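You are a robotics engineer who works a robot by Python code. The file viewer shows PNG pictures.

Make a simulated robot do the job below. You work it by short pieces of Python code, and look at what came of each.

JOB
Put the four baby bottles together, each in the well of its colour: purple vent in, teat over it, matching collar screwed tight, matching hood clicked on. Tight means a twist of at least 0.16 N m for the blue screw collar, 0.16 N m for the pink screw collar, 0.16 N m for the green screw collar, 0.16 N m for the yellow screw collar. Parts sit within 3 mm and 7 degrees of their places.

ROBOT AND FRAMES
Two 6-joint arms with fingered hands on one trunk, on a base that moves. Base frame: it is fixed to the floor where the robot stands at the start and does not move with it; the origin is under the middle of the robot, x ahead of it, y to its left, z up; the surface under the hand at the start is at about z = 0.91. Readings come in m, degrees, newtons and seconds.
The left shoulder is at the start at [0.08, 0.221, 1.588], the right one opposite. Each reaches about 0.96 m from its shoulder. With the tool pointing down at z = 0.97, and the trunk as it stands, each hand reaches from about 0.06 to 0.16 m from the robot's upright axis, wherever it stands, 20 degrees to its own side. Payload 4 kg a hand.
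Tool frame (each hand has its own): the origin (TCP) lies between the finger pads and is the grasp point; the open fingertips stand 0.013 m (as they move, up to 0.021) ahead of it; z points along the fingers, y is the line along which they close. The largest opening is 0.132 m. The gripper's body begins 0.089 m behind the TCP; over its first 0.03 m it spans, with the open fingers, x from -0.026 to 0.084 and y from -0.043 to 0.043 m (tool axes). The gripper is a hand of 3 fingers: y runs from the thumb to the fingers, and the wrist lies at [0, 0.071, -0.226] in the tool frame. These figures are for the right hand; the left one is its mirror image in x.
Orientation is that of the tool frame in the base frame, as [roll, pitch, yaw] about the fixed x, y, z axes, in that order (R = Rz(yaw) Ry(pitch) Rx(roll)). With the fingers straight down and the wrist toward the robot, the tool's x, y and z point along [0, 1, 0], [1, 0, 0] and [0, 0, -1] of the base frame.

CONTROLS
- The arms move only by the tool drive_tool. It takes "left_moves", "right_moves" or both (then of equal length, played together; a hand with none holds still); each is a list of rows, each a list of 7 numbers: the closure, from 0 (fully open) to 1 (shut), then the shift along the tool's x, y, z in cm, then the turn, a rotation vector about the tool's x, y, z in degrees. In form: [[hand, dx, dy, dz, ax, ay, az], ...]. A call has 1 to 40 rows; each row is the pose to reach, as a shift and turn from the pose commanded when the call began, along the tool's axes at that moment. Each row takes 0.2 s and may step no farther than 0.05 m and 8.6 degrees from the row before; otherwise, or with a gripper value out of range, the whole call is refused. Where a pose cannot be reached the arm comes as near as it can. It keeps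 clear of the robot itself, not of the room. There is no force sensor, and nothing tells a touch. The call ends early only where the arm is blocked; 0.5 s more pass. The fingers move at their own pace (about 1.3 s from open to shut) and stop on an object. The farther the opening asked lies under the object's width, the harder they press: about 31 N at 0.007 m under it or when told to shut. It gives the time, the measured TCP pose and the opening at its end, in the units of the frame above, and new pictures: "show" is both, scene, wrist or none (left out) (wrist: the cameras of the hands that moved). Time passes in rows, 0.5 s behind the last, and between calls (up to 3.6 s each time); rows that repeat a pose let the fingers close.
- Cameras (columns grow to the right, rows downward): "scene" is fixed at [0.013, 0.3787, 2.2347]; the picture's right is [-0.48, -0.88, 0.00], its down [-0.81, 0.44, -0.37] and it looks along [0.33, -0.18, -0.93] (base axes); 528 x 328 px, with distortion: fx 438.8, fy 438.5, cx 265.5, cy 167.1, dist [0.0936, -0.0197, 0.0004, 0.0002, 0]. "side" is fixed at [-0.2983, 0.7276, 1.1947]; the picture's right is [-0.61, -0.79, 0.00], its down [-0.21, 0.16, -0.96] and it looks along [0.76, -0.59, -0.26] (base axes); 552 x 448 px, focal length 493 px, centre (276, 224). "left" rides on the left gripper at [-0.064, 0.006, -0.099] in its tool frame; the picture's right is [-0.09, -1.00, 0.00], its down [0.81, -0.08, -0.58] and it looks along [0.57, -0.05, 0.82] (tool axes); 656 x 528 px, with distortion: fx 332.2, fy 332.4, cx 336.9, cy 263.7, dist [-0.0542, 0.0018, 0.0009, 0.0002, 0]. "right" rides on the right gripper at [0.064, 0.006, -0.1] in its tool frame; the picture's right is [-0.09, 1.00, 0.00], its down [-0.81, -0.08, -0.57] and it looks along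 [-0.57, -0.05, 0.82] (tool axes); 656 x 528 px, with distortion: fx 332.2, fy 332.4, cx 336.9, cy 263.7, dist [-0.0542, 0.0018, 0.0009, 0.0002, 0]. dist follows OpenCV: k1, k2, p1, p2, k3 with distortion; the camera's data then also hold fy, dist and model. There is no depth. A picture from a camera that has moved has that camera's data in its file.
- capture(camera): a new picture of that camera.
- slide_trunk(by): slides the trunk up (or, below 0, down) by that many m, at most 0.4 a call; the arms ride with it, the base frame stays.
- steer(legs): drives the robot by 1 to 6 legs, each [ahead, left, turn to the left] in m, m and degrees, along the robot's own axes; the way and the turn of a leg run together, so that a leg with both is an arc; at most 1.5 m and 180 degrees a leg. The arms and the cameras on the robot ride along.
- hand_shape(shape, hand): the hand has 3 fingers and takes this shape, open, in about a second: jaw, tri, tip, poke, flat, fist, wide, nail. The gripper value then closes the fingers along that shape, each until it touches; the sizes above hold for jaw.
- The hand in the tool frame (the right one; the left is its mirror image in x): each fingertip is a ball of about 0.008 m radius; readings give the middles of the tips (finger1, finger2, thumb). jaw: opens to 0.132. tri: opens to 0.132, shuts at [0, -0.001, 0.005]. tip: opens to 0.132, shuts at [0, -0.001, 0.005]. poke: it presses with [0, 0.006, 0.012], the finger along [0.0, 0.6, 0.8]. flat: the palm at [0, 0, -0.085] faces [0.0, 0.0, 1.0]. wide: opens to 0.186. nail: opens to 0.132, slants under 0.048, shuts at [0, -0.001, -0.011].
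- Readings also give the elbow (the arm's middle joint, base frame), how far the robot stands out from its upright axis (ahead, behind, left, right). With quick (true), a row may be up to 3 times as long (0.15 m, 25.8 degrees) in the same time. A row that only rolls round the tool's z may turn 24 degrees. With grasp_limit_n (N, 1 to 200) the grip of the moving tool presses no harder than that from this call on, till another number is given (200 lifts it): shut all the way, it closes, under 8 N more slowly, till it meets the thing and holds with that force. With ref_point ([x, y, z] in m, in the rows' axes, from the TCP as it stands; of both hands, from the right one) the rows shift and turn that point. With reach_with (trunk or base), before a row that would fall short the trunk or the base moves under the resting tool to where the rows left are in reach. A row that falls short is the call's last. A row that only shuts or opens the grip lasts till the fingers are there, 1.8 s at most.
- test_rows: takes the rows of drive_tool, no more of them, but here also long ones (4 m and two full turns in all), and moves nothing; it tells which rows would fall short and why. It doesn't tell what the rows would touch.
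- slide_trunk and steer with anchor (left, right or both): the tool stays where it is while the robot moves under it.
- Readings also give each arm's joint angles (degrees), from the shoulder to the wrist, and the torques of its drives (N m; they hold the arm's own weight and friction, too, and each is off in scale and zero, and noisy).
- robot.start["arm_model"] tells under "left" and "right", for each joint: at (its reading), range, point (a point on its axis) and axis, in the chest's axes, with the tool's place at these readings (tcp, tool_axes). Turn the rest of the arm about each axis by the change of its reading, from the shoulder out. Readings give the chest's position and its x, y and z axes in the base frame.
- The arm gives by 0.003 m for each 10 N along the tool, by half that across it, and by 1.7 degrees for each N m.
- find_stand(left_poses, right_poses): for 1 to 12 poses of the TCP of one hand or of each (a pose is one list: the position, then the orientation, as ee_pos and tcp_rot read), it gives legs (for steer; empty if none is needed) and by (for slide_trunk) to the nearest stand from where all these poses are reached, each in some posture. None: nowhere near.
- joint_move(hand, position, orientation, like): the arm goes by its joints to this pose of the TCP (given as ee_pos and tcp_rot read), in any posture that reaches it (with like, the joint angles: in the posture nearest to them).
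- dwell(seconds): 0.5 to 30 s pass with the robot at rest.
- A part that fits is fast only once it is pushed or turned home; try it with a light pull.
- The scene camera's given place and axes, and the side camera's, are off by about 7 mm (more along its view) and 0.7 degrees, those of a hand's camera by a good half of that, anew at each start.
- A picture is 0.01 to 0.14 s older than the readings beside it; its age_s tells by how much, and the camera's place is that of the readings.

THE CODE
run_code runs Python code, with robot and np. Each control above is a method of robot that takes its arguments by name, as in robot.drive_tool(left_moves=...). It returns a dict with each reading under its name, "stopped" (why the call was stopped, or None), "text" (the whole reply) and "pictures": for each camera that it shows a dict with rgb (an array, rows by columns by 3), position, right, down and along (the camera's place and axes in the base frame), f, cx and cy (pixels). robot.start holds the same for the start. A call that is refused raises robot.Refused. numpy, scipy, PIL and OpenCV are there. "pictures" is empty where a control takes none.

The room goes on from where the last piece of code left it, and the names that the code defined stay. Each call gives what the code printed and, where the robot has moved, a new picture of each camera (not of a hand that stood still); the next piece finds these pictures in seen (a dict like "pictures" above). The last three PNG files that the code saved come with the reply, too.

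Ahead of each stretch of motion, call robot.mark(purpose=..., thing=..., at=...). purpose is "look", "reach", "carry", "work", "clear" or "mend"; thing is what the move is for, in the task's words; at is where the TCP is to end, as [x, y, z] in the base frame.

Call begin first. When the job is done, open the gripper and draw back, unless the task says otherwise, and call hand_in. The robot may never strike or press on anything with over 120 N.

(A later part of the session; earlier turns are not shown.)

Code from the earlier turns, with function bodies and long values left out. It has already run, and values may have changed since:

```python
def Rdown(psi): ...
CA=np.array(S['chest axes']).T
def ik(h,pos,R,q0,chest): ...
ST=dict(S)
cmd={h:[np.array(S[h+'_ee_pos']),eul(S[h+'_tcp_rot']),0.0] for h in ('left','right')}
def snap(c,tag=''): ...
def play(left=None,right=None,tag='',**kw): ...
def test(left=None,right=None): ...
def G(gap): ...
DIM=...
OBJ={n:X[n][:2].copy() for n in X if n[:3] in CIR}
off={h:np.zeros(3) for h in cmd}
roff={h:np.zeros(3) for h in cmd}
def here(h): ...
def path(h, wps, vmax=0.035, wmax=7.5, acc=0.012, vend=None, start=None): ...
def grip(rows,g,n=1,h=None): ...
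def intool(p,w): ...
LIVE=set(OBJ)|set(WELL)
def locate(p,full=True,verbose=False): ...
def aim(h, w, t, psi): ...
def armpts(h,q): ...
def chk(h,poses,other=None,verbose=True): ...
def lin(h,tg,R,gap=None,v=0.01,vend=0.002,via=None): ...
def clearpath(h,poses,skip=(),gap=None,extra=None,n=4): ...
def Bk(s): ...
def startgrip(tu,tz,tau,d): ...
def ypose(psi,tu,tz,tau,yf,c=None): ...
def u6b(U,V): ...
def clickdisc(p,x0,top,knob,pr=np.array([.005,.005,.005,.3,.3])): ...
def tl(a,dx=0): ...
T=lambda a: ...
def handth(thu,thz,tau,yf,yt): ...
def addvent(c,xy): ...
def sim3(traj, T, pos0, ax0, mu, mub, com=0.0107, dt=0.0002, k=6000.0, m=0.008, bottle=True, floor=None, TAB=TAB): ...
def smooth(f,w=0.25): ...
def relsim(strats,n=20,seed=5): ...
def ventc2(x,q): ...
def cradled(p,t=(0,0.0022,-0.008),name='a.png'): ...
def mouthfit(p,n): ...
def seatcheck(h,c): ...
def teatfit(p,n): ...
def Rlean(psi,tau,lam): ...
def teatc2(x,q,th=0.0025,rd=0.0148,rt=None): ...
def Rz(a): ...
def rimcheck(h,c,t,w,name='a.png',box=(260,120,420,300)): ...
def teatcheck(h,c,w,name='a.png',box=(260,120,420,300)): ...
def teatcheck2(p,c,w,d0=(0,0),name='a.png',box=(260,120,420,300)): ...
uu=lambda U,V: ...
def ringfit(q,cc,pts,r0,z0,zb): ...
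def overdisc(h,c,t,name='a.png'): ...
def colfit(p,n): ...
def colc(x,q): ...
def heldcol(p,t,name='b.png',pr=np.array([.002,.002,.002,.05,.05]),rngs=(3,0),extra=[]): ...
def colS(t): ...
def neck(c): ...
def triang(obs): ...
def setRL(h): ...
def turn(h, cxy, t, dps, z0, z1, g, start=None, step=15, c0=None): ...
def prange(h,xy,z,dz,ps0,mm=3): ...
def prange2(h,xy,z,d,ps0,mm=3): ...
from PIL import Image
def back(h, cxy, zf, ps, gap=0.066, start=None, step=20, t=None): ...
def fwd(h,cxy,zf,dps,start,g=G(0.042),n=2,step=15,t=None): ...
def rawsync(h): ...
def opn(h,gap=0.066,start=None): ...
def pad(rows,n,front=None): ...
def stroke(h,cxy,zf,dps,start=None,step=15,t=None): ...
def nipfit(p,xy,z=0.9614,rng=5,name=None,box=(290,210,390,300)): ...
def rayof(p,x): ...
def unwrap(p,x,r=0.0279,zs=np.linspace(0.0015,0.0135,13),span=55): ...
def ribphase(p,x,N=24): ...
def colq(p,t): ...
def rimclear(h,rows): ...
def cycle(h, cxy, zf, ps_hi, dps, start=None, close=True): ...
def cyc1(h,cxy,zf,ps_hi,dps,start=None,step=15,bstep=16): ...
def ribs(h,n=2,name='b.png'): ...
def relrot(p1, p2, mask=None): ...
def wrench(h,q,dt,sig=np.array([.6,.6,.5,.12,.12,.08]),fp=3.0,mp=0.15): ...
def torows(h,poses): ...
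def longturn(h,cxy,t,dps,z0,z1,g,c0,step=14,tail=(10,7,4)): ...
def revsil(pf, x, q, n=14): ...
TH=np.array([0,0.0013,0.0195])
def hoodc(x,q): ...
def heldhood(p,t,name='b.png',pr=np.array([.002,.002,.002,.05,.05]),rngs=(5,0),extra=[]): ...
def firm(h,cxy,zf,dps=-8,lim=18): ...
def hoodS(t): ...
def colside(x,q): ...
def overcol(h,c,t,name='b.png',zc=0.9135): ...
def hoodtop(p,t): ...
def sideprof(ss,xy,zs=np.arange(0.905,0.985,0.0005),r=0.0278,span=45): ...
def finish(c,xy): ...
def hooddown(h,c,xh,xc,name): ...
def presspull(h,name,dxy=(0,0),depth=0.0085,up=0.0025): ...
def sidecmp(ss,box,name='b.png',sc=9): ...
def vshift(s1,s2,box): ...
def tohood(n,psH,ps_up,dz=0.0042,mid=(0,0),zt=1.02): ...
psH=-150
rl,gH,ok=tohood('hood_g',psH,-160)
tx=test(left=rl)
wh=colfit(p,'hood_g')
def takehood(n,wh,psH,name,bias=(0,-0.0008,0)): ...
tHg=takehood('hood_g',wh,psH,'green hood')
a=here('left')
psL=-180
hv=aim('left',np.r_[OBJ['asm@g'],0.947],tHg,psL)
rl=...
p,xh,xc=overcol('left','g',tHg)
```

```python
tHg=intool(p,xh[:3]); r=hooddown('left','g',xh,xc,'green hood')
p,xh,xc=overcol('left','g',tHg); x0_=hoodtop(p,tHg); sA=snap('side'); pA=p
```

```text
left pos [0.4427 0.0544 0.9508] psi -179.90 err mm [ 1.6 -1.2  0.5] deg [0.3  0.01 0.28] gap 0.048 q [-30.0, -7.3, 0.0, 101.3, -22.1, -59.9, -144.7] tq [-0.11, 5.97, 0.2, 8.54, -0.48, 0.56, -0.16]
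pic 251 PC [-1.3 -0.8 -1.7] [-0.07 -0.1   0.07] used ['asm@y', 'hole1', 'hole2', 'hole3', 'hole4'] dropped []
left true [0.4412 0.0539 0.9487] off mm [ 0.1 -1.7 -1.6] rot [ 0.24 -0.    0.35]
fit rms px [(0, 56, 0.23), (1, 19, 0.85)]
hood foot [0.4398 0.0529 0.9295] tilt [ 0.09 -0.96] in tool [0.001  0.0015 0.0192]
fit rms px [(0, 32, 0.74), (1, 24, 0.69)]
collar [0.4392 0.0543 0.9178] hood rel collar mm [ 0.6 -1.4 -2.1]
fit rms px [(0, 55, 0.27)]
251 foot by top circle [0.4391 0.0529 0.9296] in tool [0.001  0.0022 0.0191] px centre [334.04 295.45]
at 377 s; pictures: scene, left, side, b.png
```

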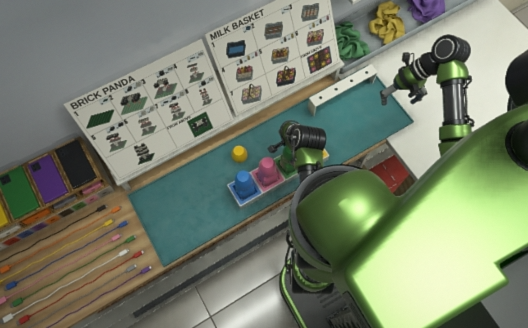

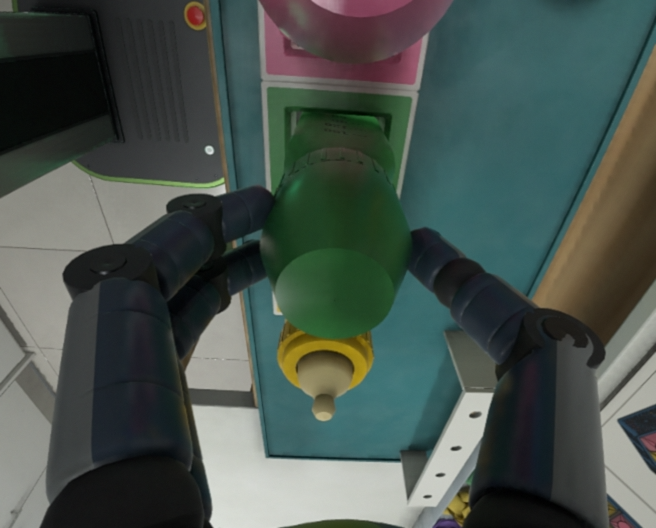

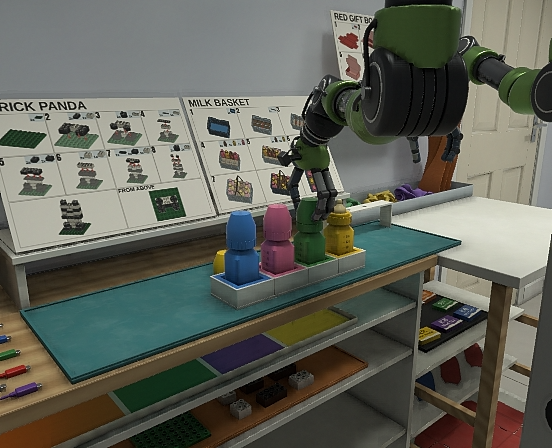

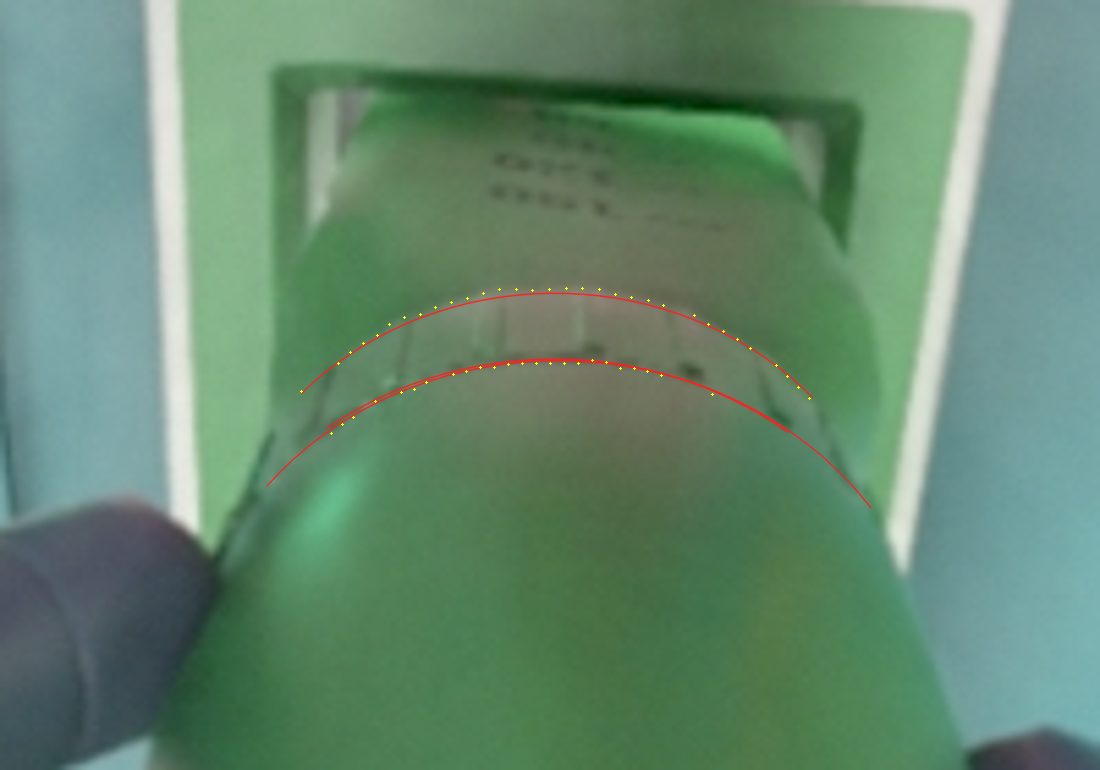

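```python
r=presspull('left','green hood',dxy=(-0.0008,0.0002),depth=0.0095,up=0.0025)
p=snap('left'); rawsync('left'); hoodtop(p,tHg); sB=snap('side'); sidecmp([sA,sB],(282,185,342,280)); vshift(sA,sB,(297,232,324,255))
Image.fromarray(np.hstack([np.array(Image.fromarray(np.clip((q['rgb']/255.)**0.7*320,0,255).astype(np.uint8)).crop((240,80,440,350)).resize((600,810),Image.BICUBIC)) for q in (pA,p)])).save('a.png')
```

```text
left pos [0.4407 0.0555 0.9507] psi -179.80 err mm [ 0.4 -0.3 -2.1] deg [0.3  0.11 0.38] gap 0.0479 q [-30.0, -7.4, 0.0, 101.8, -22.0, -60.3, -144.8] tq [0.21, 6.06, -0.01, 9.69, -0.56, 0.56, -0.21]
left raw [0.4405 0.0547 0.9519] off [ 0.1 -1.1 -0.9]
fit rms px [(0, 54, 0.22)]
253 foot by top circle [0.4386 0.0537 0.9328] in tool [0.0011 0.0018 0.019 ] px centre [334.87 295.65]
body shift px [ 0.11 -1.62]
at 380 s; pictures: scene, side, b.png, a.png
```

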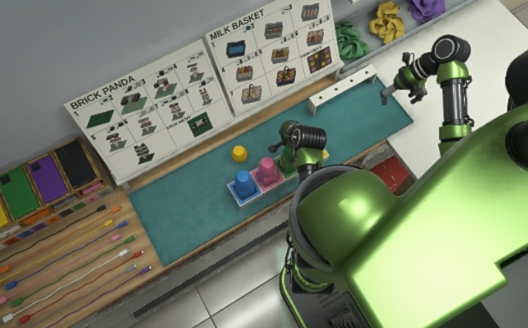

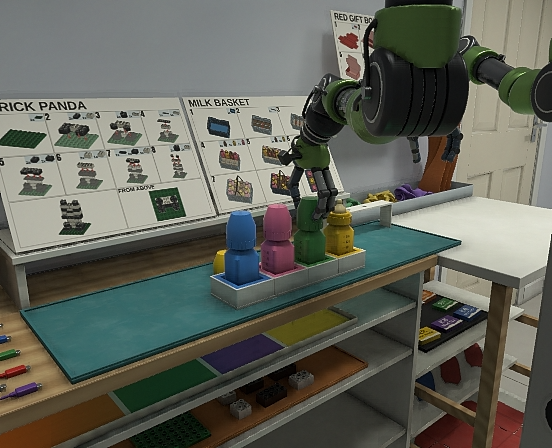

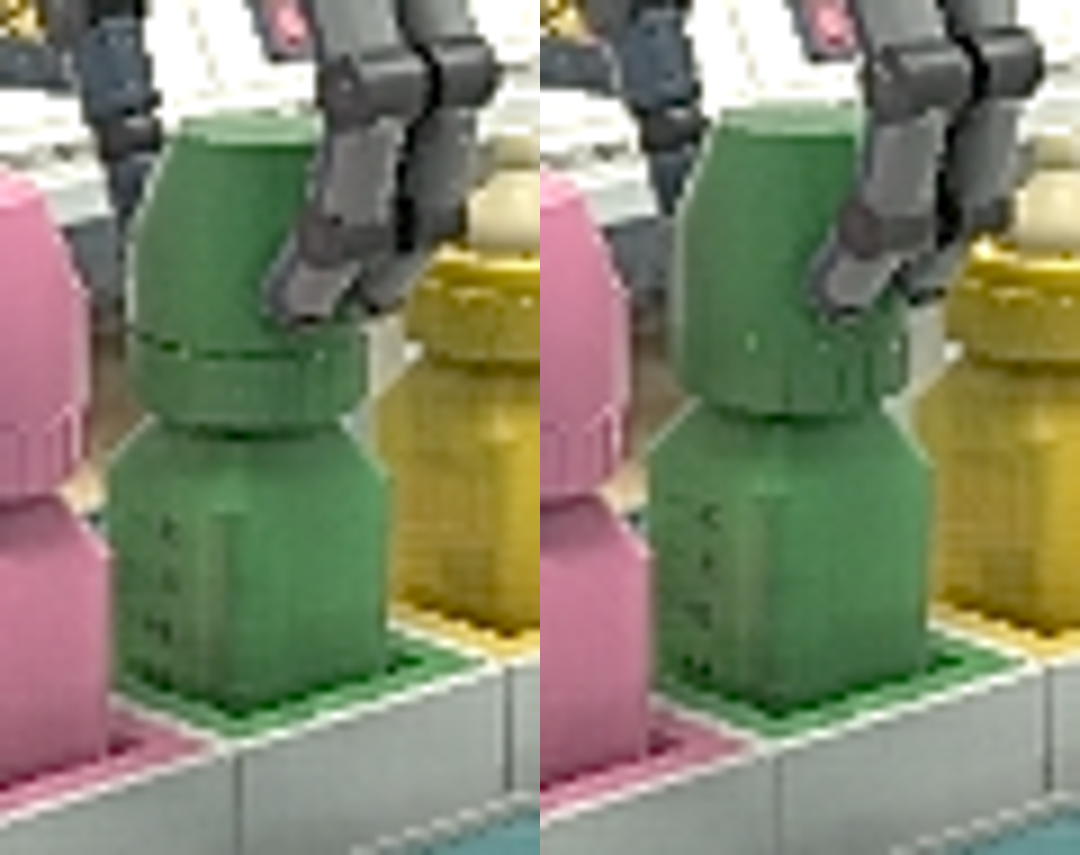

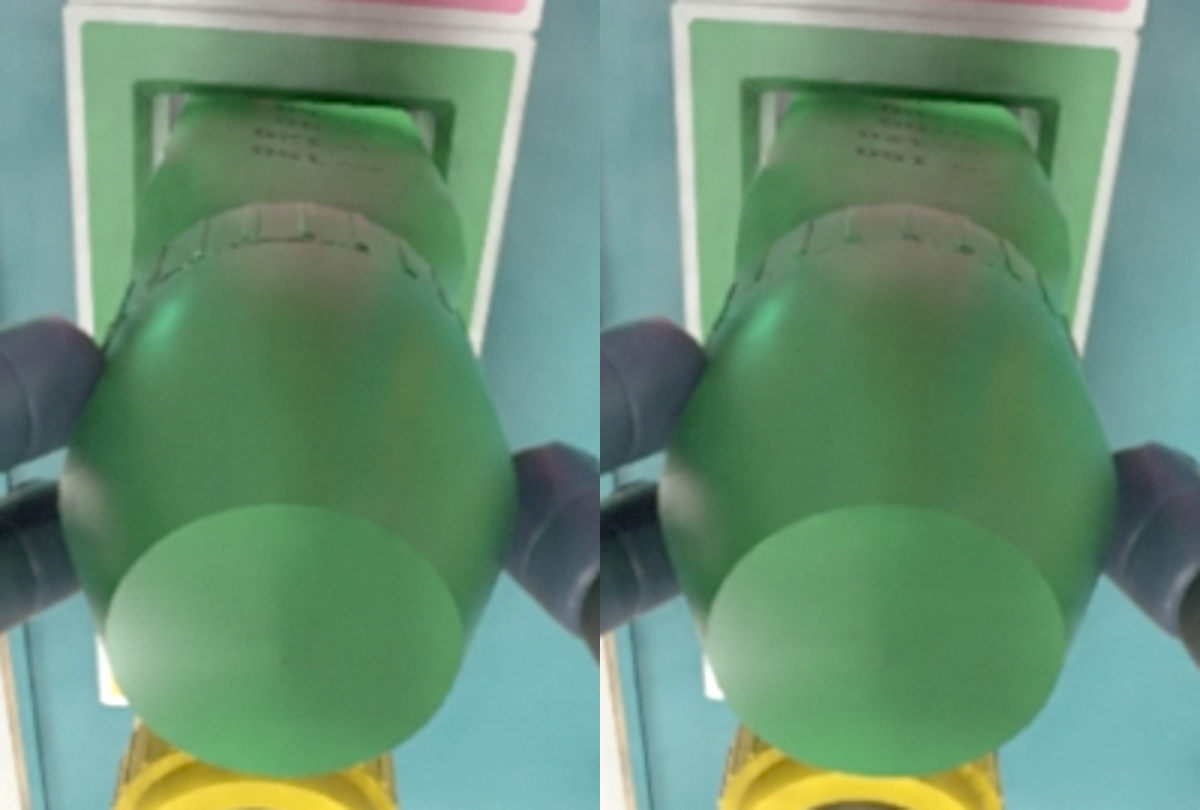

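```python
finish('g',OBJ['asm@g']); off['left']=np.array([-0.0004,-0.0011,0.0]); roff['left']=np.radians([0.1,0,0.15])
def armclear(h,rows):
    q=np.array(ST[h+'_joint angles']); chest=np.array(ST['chest position']); m=9
    tops=np.array([np.r_[OBJ['asm@'+c],z,r_] for c in 'bpgy' for z,r_ in ((0.955,0.028),(0.93,0.03))])
    for p_,R_,g_ in rows:
        q=ik(h,p_,R_,q,chest)[0]; A=armpts(h,q).copy(); A[:,:3]=A[:,:3]@CA.T+chest if np.abs(A[:,2]).max()<0.9 else A[:,:3]; A=A[A[:,2]>p_[2]+0.15]
        m=min(m,(np.linalg.norm(A[:,None,:3]-tops[None,:,:3],axis=2)-A[:,None,3]-tops[None,:,3]).min())
    return round(1e3*m)
for ps in (-100,-110,-120,-130,-140):
    print(ps); rl,gH,ok=tohood('hood_y',ps,-170,mid=(-0.012,0),zt=1.015); print('arm',armclear('left',rl+[(gH-off['left'],Rdown(ps),0.5)]),len(rl))
```

```text
-100
clear mm [('fin@g', 6.5), ('hood_y', 20.5), ('obs@g', 24.2), ('fin@b', 38.2), ('fin@p', 40.1)]
clear mm [('mat', 6.4), ('fin@b', 29.5), ('fin@p', 32.7), ('obs@b', 36.1)]
left 28 rows; joint margin 19 at 15 arm gap 0.241 q end [-12.  27.   0.  34. -43. -70. -70.]
arm 53 22
-110
clear mm [('fin@g', 6.5), ('hood_y', 20.5), ('obs@g', 24.1), ('fin@b', 35.5), ('shelf', 38.1)]
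clear mm [('mat', 6.4), ('fin@b', 26.5), ('obs@b', 33.2), ('shelf', 37.2)]
left 27 rows; joint margin 24 at 14 arm gap 0.241 q end [-12.  24.   0.  40. -44. -65. -78.]
arm 49 21
-120
clear mm [('fin@g', 6.5), ('hood_y', 20.4), ('obs@g', 24.0), ('shelf', 29.2), ('fin@p', 35.8)]
clear mm [('mat', 6.4), ('fin@b', 27.4), ('shelf', 28.0), ('board', 31.8)]
left 26 rows; joint margin 26 at 0 arm gap 0.241 q end [-12.  21.   0.  45. -45. -60. -87.]
arm 45 20
-130
clear mm [('fin@g', 6.5), ('hood_y', 20.4), ('shelf', 21.2), ('obs@g', 24.1), ('board', 29.3)]
clear mm [('mat', 6.4), ('shelf', 19.8), ('board', 24.6), ('fin@b', 31.8)]
left 24 rows; joint margin 26 at 0 arm gap 0.241 q end [-11.  18.   0.  49. -44. -54. -97.]
arm 40 18
-140
clear mm [('fin@g', 6.5), ('shelf', 14.6), ('hood_y', 20.4), ('board', 23.6), ('obs@g', 24.0)]
clear mm [('mat', 6.5), ('shelf', 12.8), ('board', 18.4), ('wells', 27.6)]
left 24 rows; joint margin 26 at 0 arm gap 0.241 q end [ -10.   16.    0.   52.  -41.  -48. -107.]
arm 36 18
at 380 s; pictures: none, as the robot has not moved
```

```python
psH=-121; rl,gH,ok=tohood('hood_y',psH,-170,mid=(-0.004,0),zt=1.015); tx=test(left=rl); assert ok and 'every row' in tx
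robot.mark(purpose='reach',thing='yellow hood',at=[float(v) for v in gH])
r=play(left=rl,tag='to hood_y',grasp_limit_n=12)
p=snap('left'); locate(p,False); wh=colfit(p,'hood_y')
```

```text
clear mm [('fin@g', 6.5), ('hood_y', 20.4), ('obs@g', 24.2), ('shelf', 28.3), ('board', 35.3)]
clear mm [('mat', 6.4), ('shelf', 27.1), ('fin@b', 27.6), ('board', 31.1)]
left 25 rows; joint margin 26 at 0 arm gap 0.241 q end [-12.  20.   0.  46. -45. -59. -88.]
left pos [0.5662 0.1849 0.8728] psi -121.20 err mm [ 0.7 -1.1 -1.6] deg [ 0.17 -0.27 -0.05] gap 0.0659 q [-12.2, 14.7, 0.0, 62.3, -41.2, -67.8, -95.9] tq [-0.14, 11.46, 0.13, 8.22, -0.61, 0.11, -0.15]
pic 255 PC [-0.3 -0.5 -0.2] [-0.01 -0.01 -0.  ] used ['hood_y'] dropped []
left true [0.5655 0.185  0.8733] off mm [ 0.  -1.  -1.1] rot [ 0.16 -0.2  -0.06]
hood_y seen at [0.5644 0.1838] pts [57] rms 0.17 map [0.5644 0.1838]
at 385 s; pictures: scene, left, side
```

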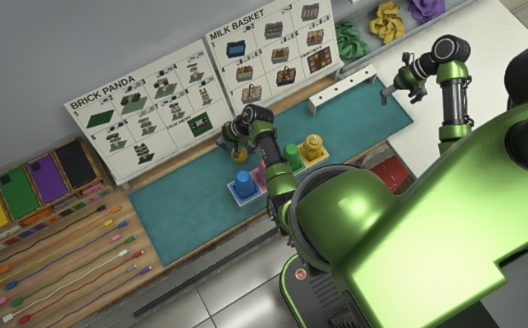

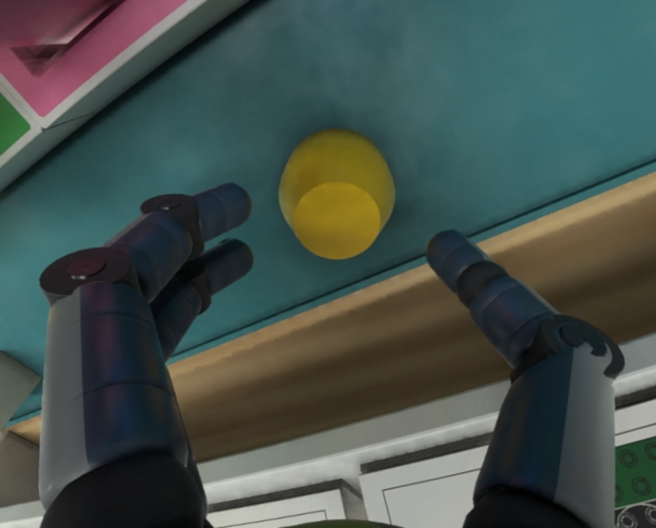

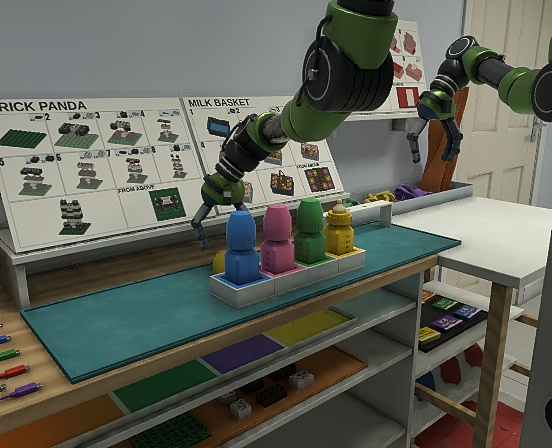

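```python
tHy=takehood('hood_y',wh,psH,'yellow hood',bias=(0,-0.0004,-0.0008))
off['left']=np.array([-0.0002,-0.001,0.0]); a=here('left'); psL=-176; hv=aim('left',np.r_[OBJ['asm@y'],0.947],tHy,psL)
rl=path('left',[(np.r_[a[:2]+[-0.002,0],1.022],-125,None,0.05,0.034),(np.r_[hv[:2],1.022],psL,None,0.025,0.036),(hv,psL,None,0,0.012)],vmax=0.036)
print(len(rl)); clearpath('left',rl,extra=hoodS(tHy),gap=0.049,n=7); chk('left',rl); print(armclear('left',rl))
```

```text
left pos [0.5648 0.1836 0.829 ] psi -121.00 err mm [-0.2 -1.9  0.3] deg [-0.09 -0.05 -0.06] gap 0.0487 q [-12.0, 18.7, 0.0, 48.3, -43.8, -60.5, -88.8] tq [-0.3, 12.51, 0.17, 7.64, -0.52, -0.02, -0.21]
left raw [0.5647 0.184  0.8291] off [-0.3 -1.6  0.4]
fit rms px [(0, 53, 0.17), (1, 36, 0.44)]
hood foot [0.5645 0.1821 0.8096] tilt [ 0.76 -1.03] in tool [0.0008 0.0016 0.0195]
19
clear mm [('mat', 3.3), ('asm@y', 11.7), ('obs@y', 24.1), ('fin@b', 27.7), ('shelf', 28.3), ('fin@g', 30.7), ('board', 33.0)]
left 19 rows; joint margin 31 at 7 arm gap 0.155 q end [ -41.    1.    0.   95.  -29.  -68. -131.]
47
at 388 s; pictures: scene, left, side, a.png
```

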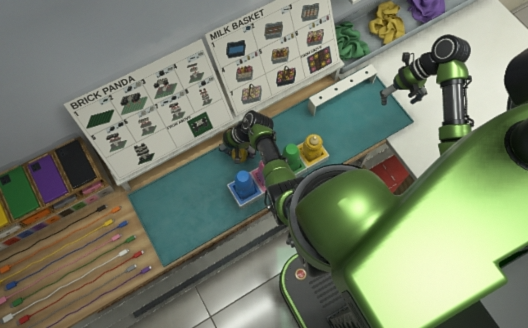

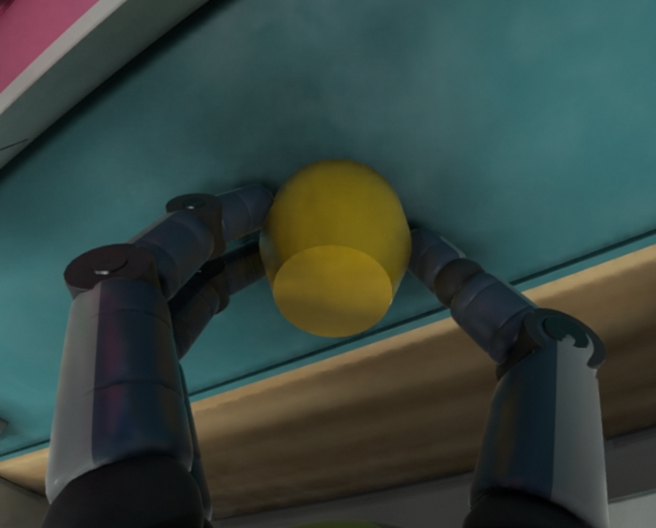

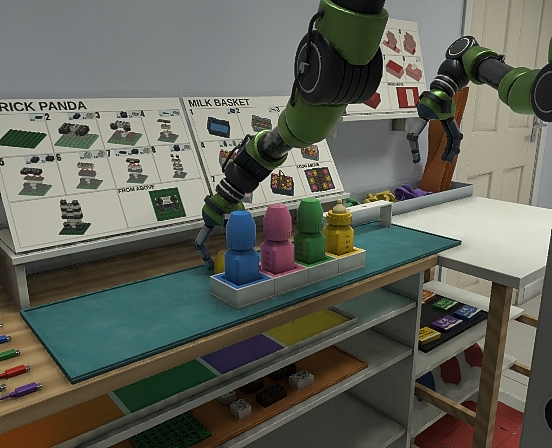

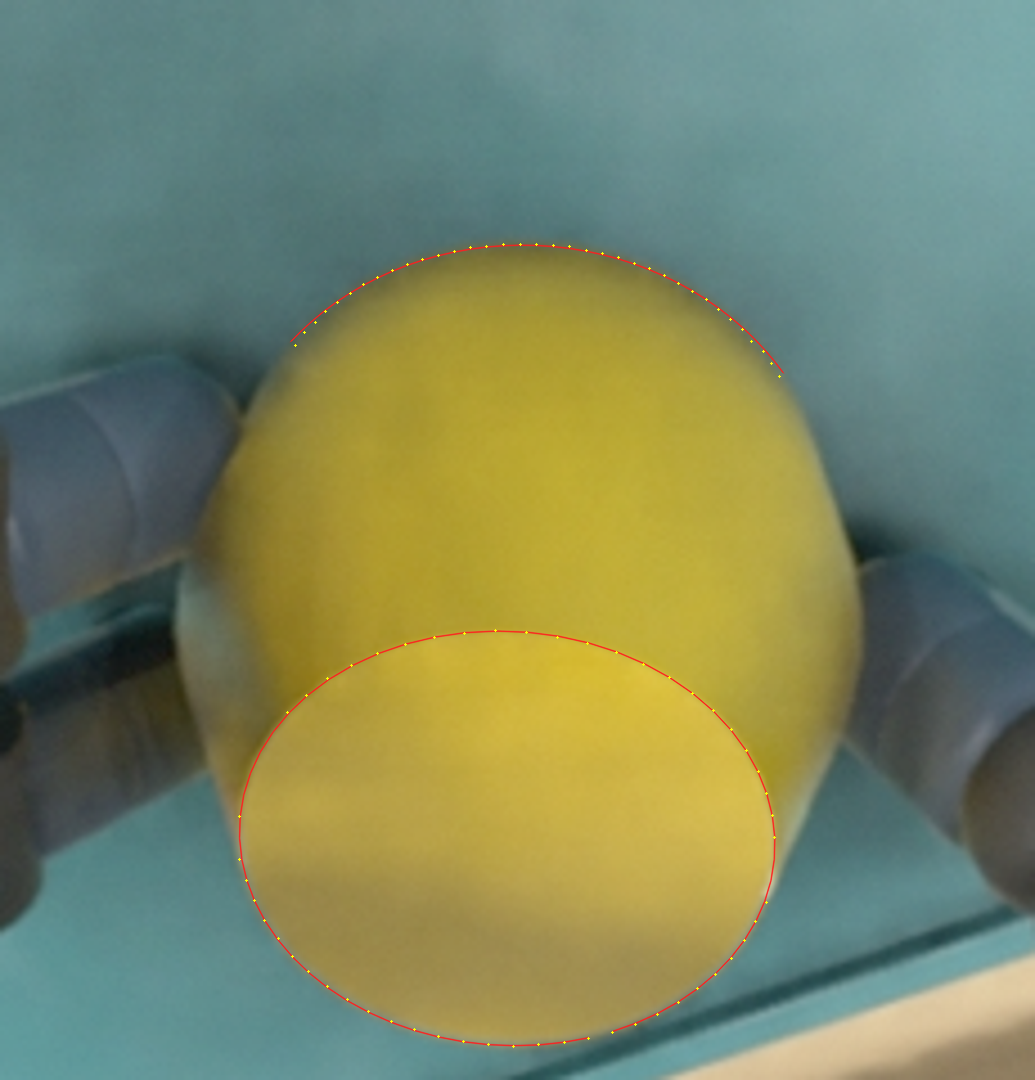

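```python
assert 'every row' in test(left=rl)
robot.mark(purpose='carry',thing='yellow hood',at=[float(v) for v in hv])
r=play(left=rl,tag='hood_y hover')
p,xh,xc=overcol('left','y',tHy)
```

```text
left pos [ 0.4434 -0.0336  0.9664] psi -175.80 err mm [-0.1 -1.2 -0.1] deg [0.25 0.   0.14] gap 0.0485 q [-41.4, 1.3, 0.0, 95.0, -29.4, -68.8, -130.4] tq [-0.64, 7.84, 0.24, 8.6, -0.61, 0.42, -0.16]
pic 257 PC [-0.6  0.7  0.4] [ 0.03 -0.07 -0.02] used ['hole2', 'hole3', 'hole4'] dropped []
left true [ 0.4436 -0.0324  0.9671] off mm [0.1 0.1 0.6] rot [ 0.25 -0.07  0.09]
fit rms px [(0, 53, 0.12), (1, 31, 0.35)]
hood foot [ 0.4423 -0.0331  0.9471] tilt [ 0.66 -1.08] in tool [0.0007 0.0014 0.02  ]
fit rms px [(0, 33, 0.47), (1, 28, 0.45)]
collar [ 0.4413 -0.0335  0.9142] hood rel collar mm [ 1.   0.3 19.1]
at 393 s; pictures: scene, left, side, b.png
```

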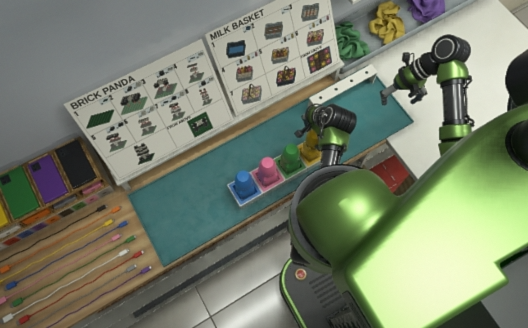

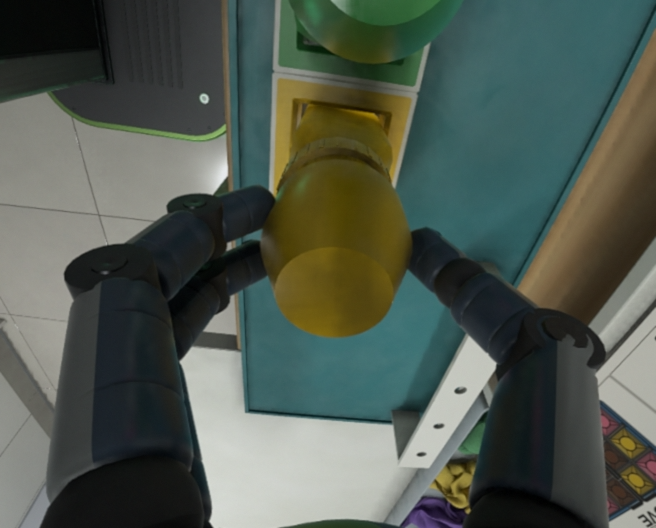

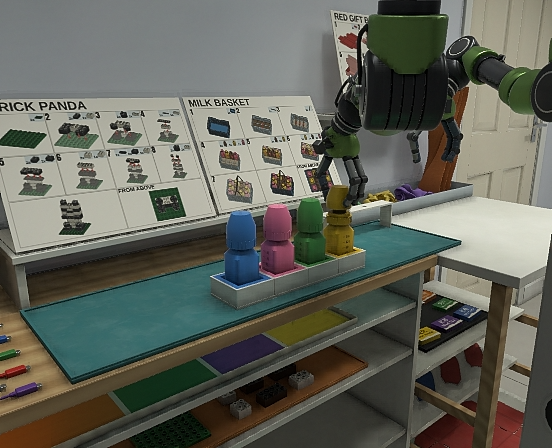

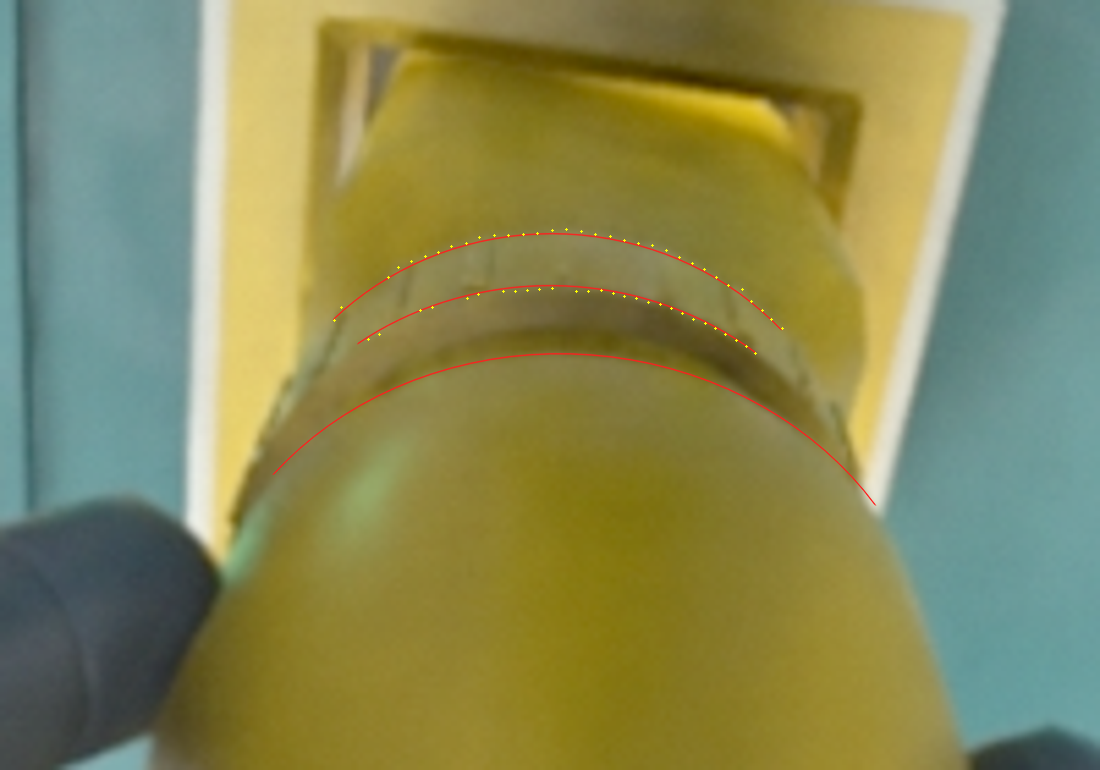

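```python
tHy=intool(p,xh[:3]); xc=np.r_[xc[:2],0.9138]; r=hooddown('left','y',xh,xc,'yellow hood')
p,xh,xc=overcol('left','y',tHy); x0_=hoodtop(p,tHy); sA=snap('side'); pA=p
```

```text
left pos [ 0.4425 -0.0334  0.9491] psi -175.90 err mm [-0.  -0.6  0.1] deg [0.25 0.   0.04] gap 0.0484 q [-41.7, 1.3, 0.0, 92.2, -30.1, -66.5, -128.7] tq [-0.06, 8.41, 0.47, 8.0, -0.39, 0.42, -0.1]
pic 258 PC [-0.3  0.3  1.1] [ 0.04 -0.13 -0.  ] used ['hole2', 'hole3', 'hole4'] dropped []
left true [ 0.4422 -0.0332  0.9503] off mm [-0.4 -0.5  1.3] rot [ 0.25 -0.12  0.05]
fit rms px [(0, 58, 0.22), (1, 27, 0.22)]
hood foot [ 0.4411 -0.0341  0.9303] tilt [ 0.48 -0.4 ] in tool [0.0008 0.0011 0.02  ]
fit rms px [(0, 31, 0.34), (1, 32, 0.3)]
collar [ 0.4411 -0.0328  0.9152] hood rel collar mm [ 0.  -1.3  1.3]
fit rms px [(0, 52, 0.26)]
258 foot by top circle [ 0.4409 -0.0347  0.9301] in tool [0.0014 0.0014 0.0202] px centre [336.2  294.34]
at 395 s; pictures: scene, left, side, b.png
```

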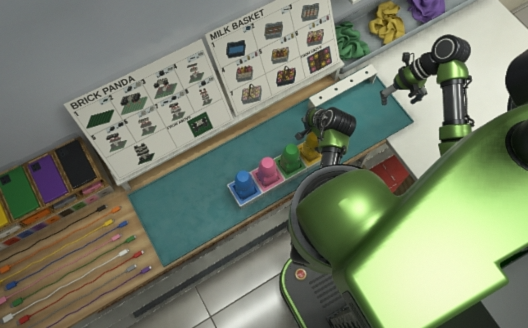

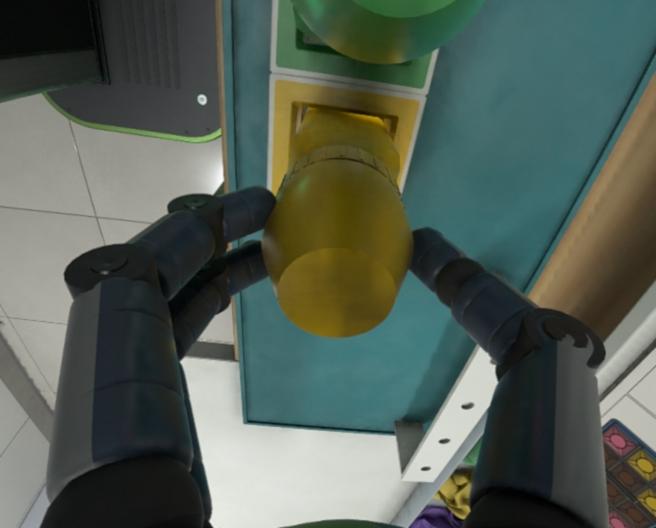

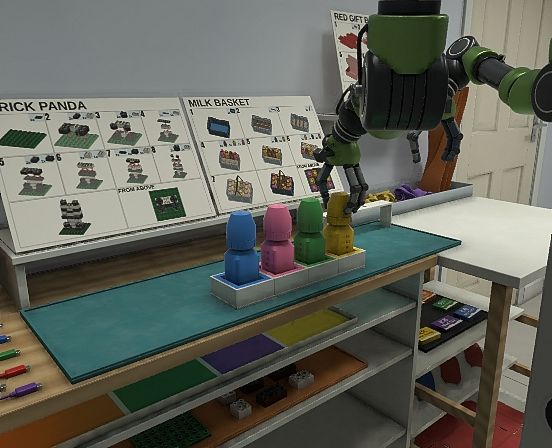

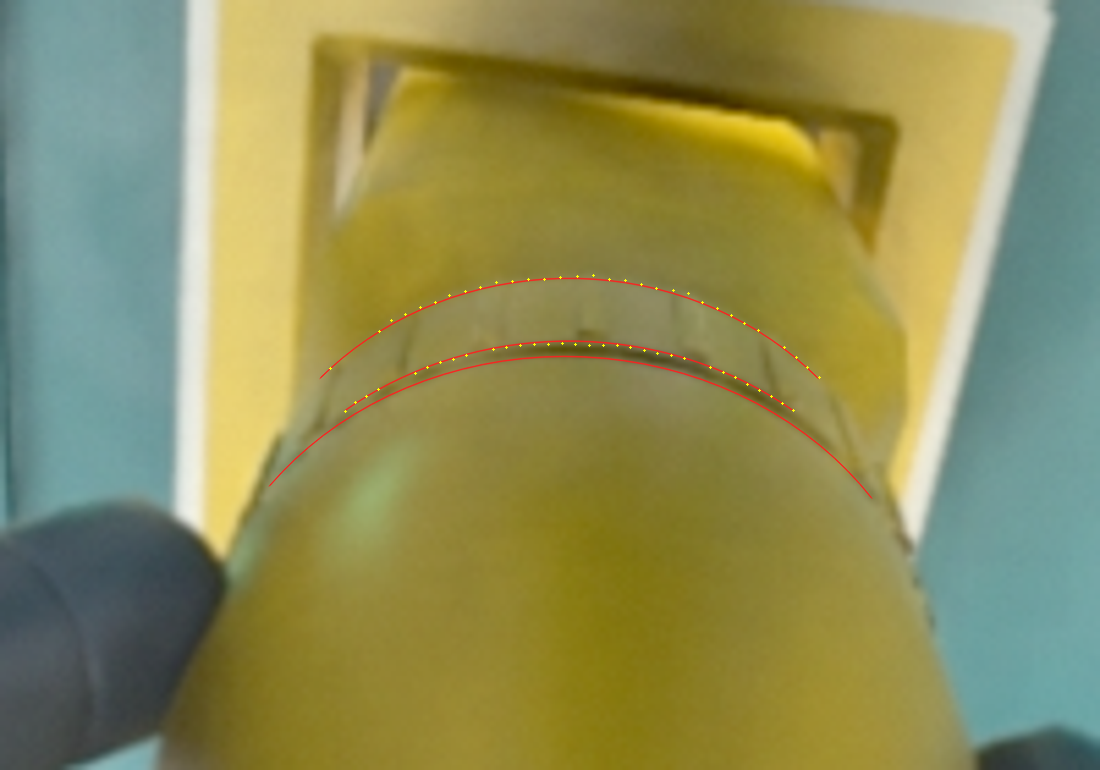

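```python
r=presspull('left','yellow hood',dxy=(0.0002,0.0008),depth=0.009,up=0.003)
p=snap('left'); rawsync('left'); hoodtop(p,tHy); sB=snap('side'); sidecmp([sA,sB],(312,178,372,273)); vshift(sA,sB,(328,222,353,247))
Image.fromarray(np.hstack([np.array(Image.fromarray(np.clip((q['rgb']/255.)**0.7*320,0,255).astype(np.uint8)).crop((240,80,440,350)).resize((600,810),Image.BICUBIC)) for q in (pA,p)])).save('a.png')
```

```text
left pos [ 0.4432 -0.0335  0.9501] psi -175.60 err mm [ 0.5 -1.5 -1.9] deg [0.14 0.1  0.34] gap 0.0479 q [-41.6, 1.1, 0.0, 92.7, -30.0, -66.8, -128.8] tq [-0.87, 8.88, -0.04, 10.31, -0.67, 0.34, -0.21]
left raw [ 0.4434 -0.0334  0.9501] off [ 0.7 -1.4 -1.9]
fit rms px [(0, 54, 0.22)]
260 foot by top circle [ 0.4417 -0.0342  0.9303] in tool [0.0007 0.0017 0.0198] px centre [334.72 293.49]
body shift px [ 0.15 -0.54]
at 398 s; pictures: scene, side, b.png, a.png
```

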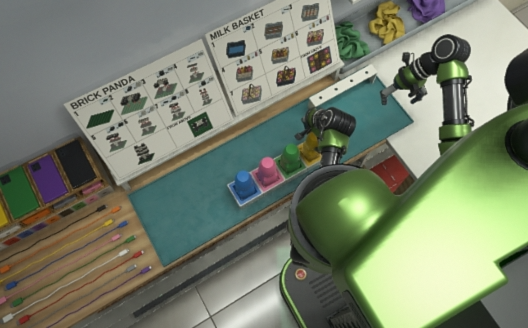

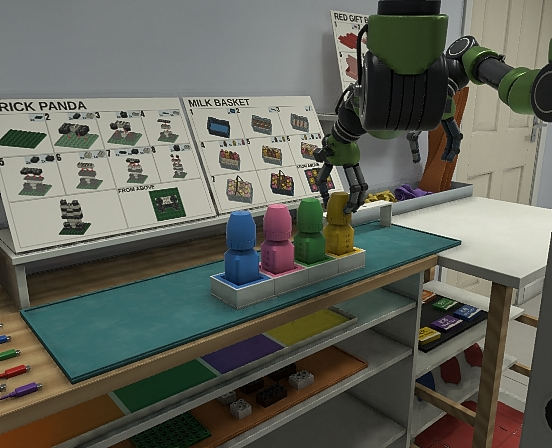

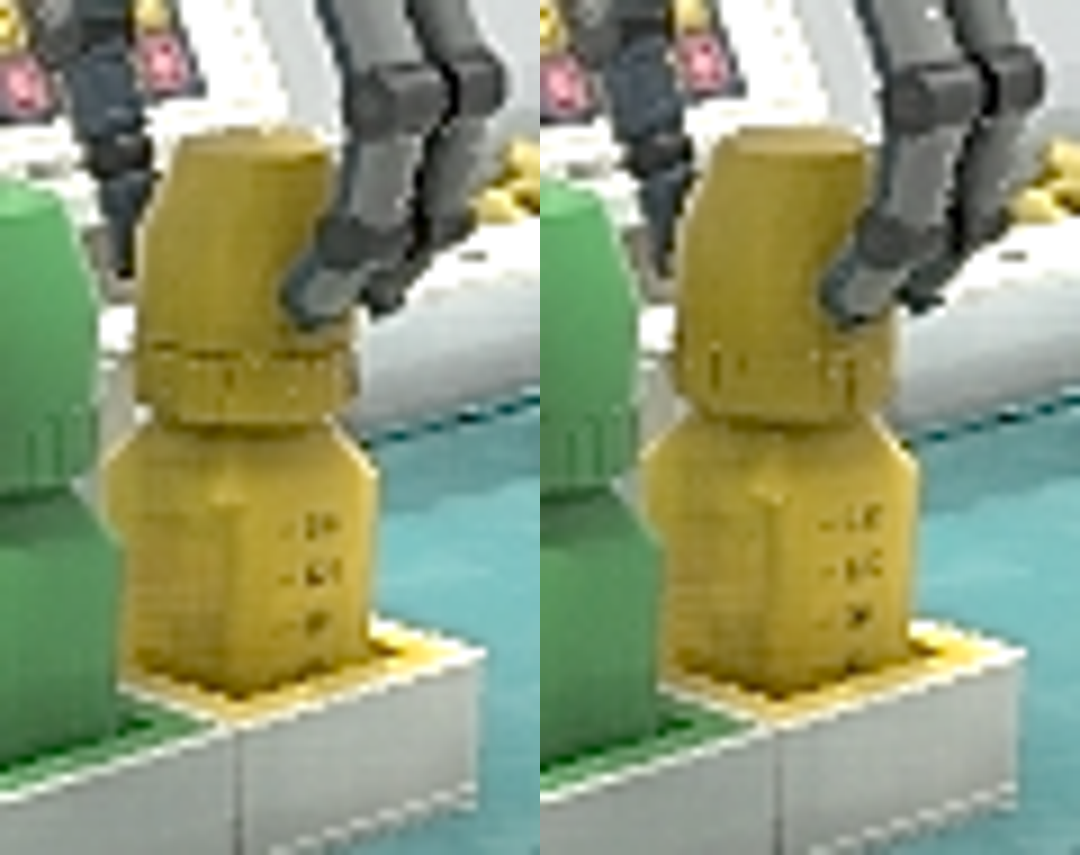

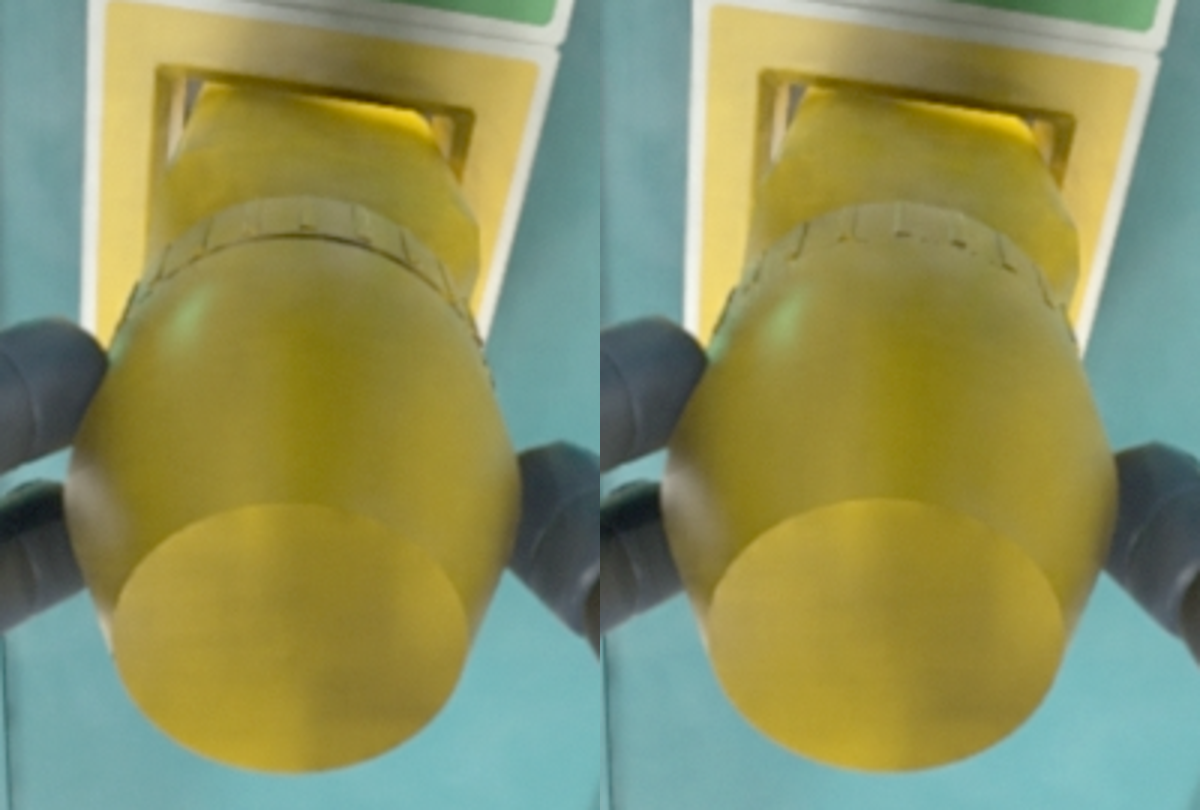

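```python
finish('y',[0.4415,-0.0341]); off['left']=np.array([0.0002,-0.001,0.0]); p0,R0,g0=cmd['left']
dn=[(p0+[0,0,-0.0022],R0,g0),(p0+[0,0,-0.004],R0,g0)]; o1=dn+opn('left',0.07,start=dn[-1]); a=o1[-1][0]+off['left']; rest=np.array([0.385,0.12,1.08])
rl=o1+path('left',[(np.r_[a[:2],1.045],-174,0.07,0.035,0.03),(rest,-160,0.085,0,0.035)],start=o1[-1])
sv=cmd['left']; cmd['left']=list(o1[-1]); c1=clearpath('left',rl[3:]); cmd['left']=sv; ok=chk('left',rl); tx=test(left=rl); print(tx); assert ok and c1>0.004 and 'every row' in tx
robot.mark(purpose='clear',thing='yellow hood',at=[float(v) for v in rest])
r=play(left=rl,tag='final clear')
p=snap('left'); locate(p,False)
for c in 'bpgy':
    try: colfit(p,'fin@'+c)
    except Exception as e: print(c,e)
ss=[snap('side') for k in range(4)]; g=np.mean([s_['rgb'].astype(float) for s_ in ss],0)
Image.fromarray(np.clip((g/255)**0.75*310,0,255).astype(np.uint8)).crop((195,180,385,320)).resize((1140,840),Image.BICUBIC).save('a.png')
```

```text
clear mm [('fin@y', 7.0), ('obs@y', 24.0), ('fin@g', 51.6), ('obs@g', 63.9)]
left 14 rows; joint margin 17 at 13 arm gap 0.154 q end [ -27.  -14.    0.  130.  -28.  -86. -139.]
every row is in reach
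left fingertips at the last pose, as now bent (base frame): [[0.35, 0.12, 1.075], [0.358, 0.098, 1.075], [0.413, 0.13, 1.077]]
left pos [0.3843 0.1189 1.0797] psi -160.00 err mm [-0.5 -2.1 -0.3] deg [-0.28 -0.11  0.05] gap 0.0814 q [-27.6, -14.7, 0.0, 129.9, -28.1, -86.0, -137.7] tq [-0.5, 3.17, 0.12, 8.18, -0.52, 0.31, -0.23]
pic 262 PC [ 0.1  0.5 -1.8] [-0.05 -0.38 -0.05] used ['fin@b', 'fin@g', 'fin@p', 'fin@y', 'hole1', 'hole2', 'hole3', 'hole4'] dropped []
left true [0.3848 0.1192 1.0777] off mm [ 0.  -1.8 -2.3] rot [-0.29 -0.49  0.01]
fin@b seen at [0.4329 0.2291] pts [31] rms 0.16 map [0.4324 0.2293]
fin@p seen at [0.4358 0.1415] pts [55] rms 0.14 map [0.4363 0.1413]
fin@g seen at [0.4388 0.0537] pts [55] rms 0.19 map [0.4388 0.0539]
fin@y seen at [ 0.4419 -0.0341] pts [58] rms 0.2 map [ 0.4415 -0.0341]
at 402 s; pictures: scene, left, side, a.png
```

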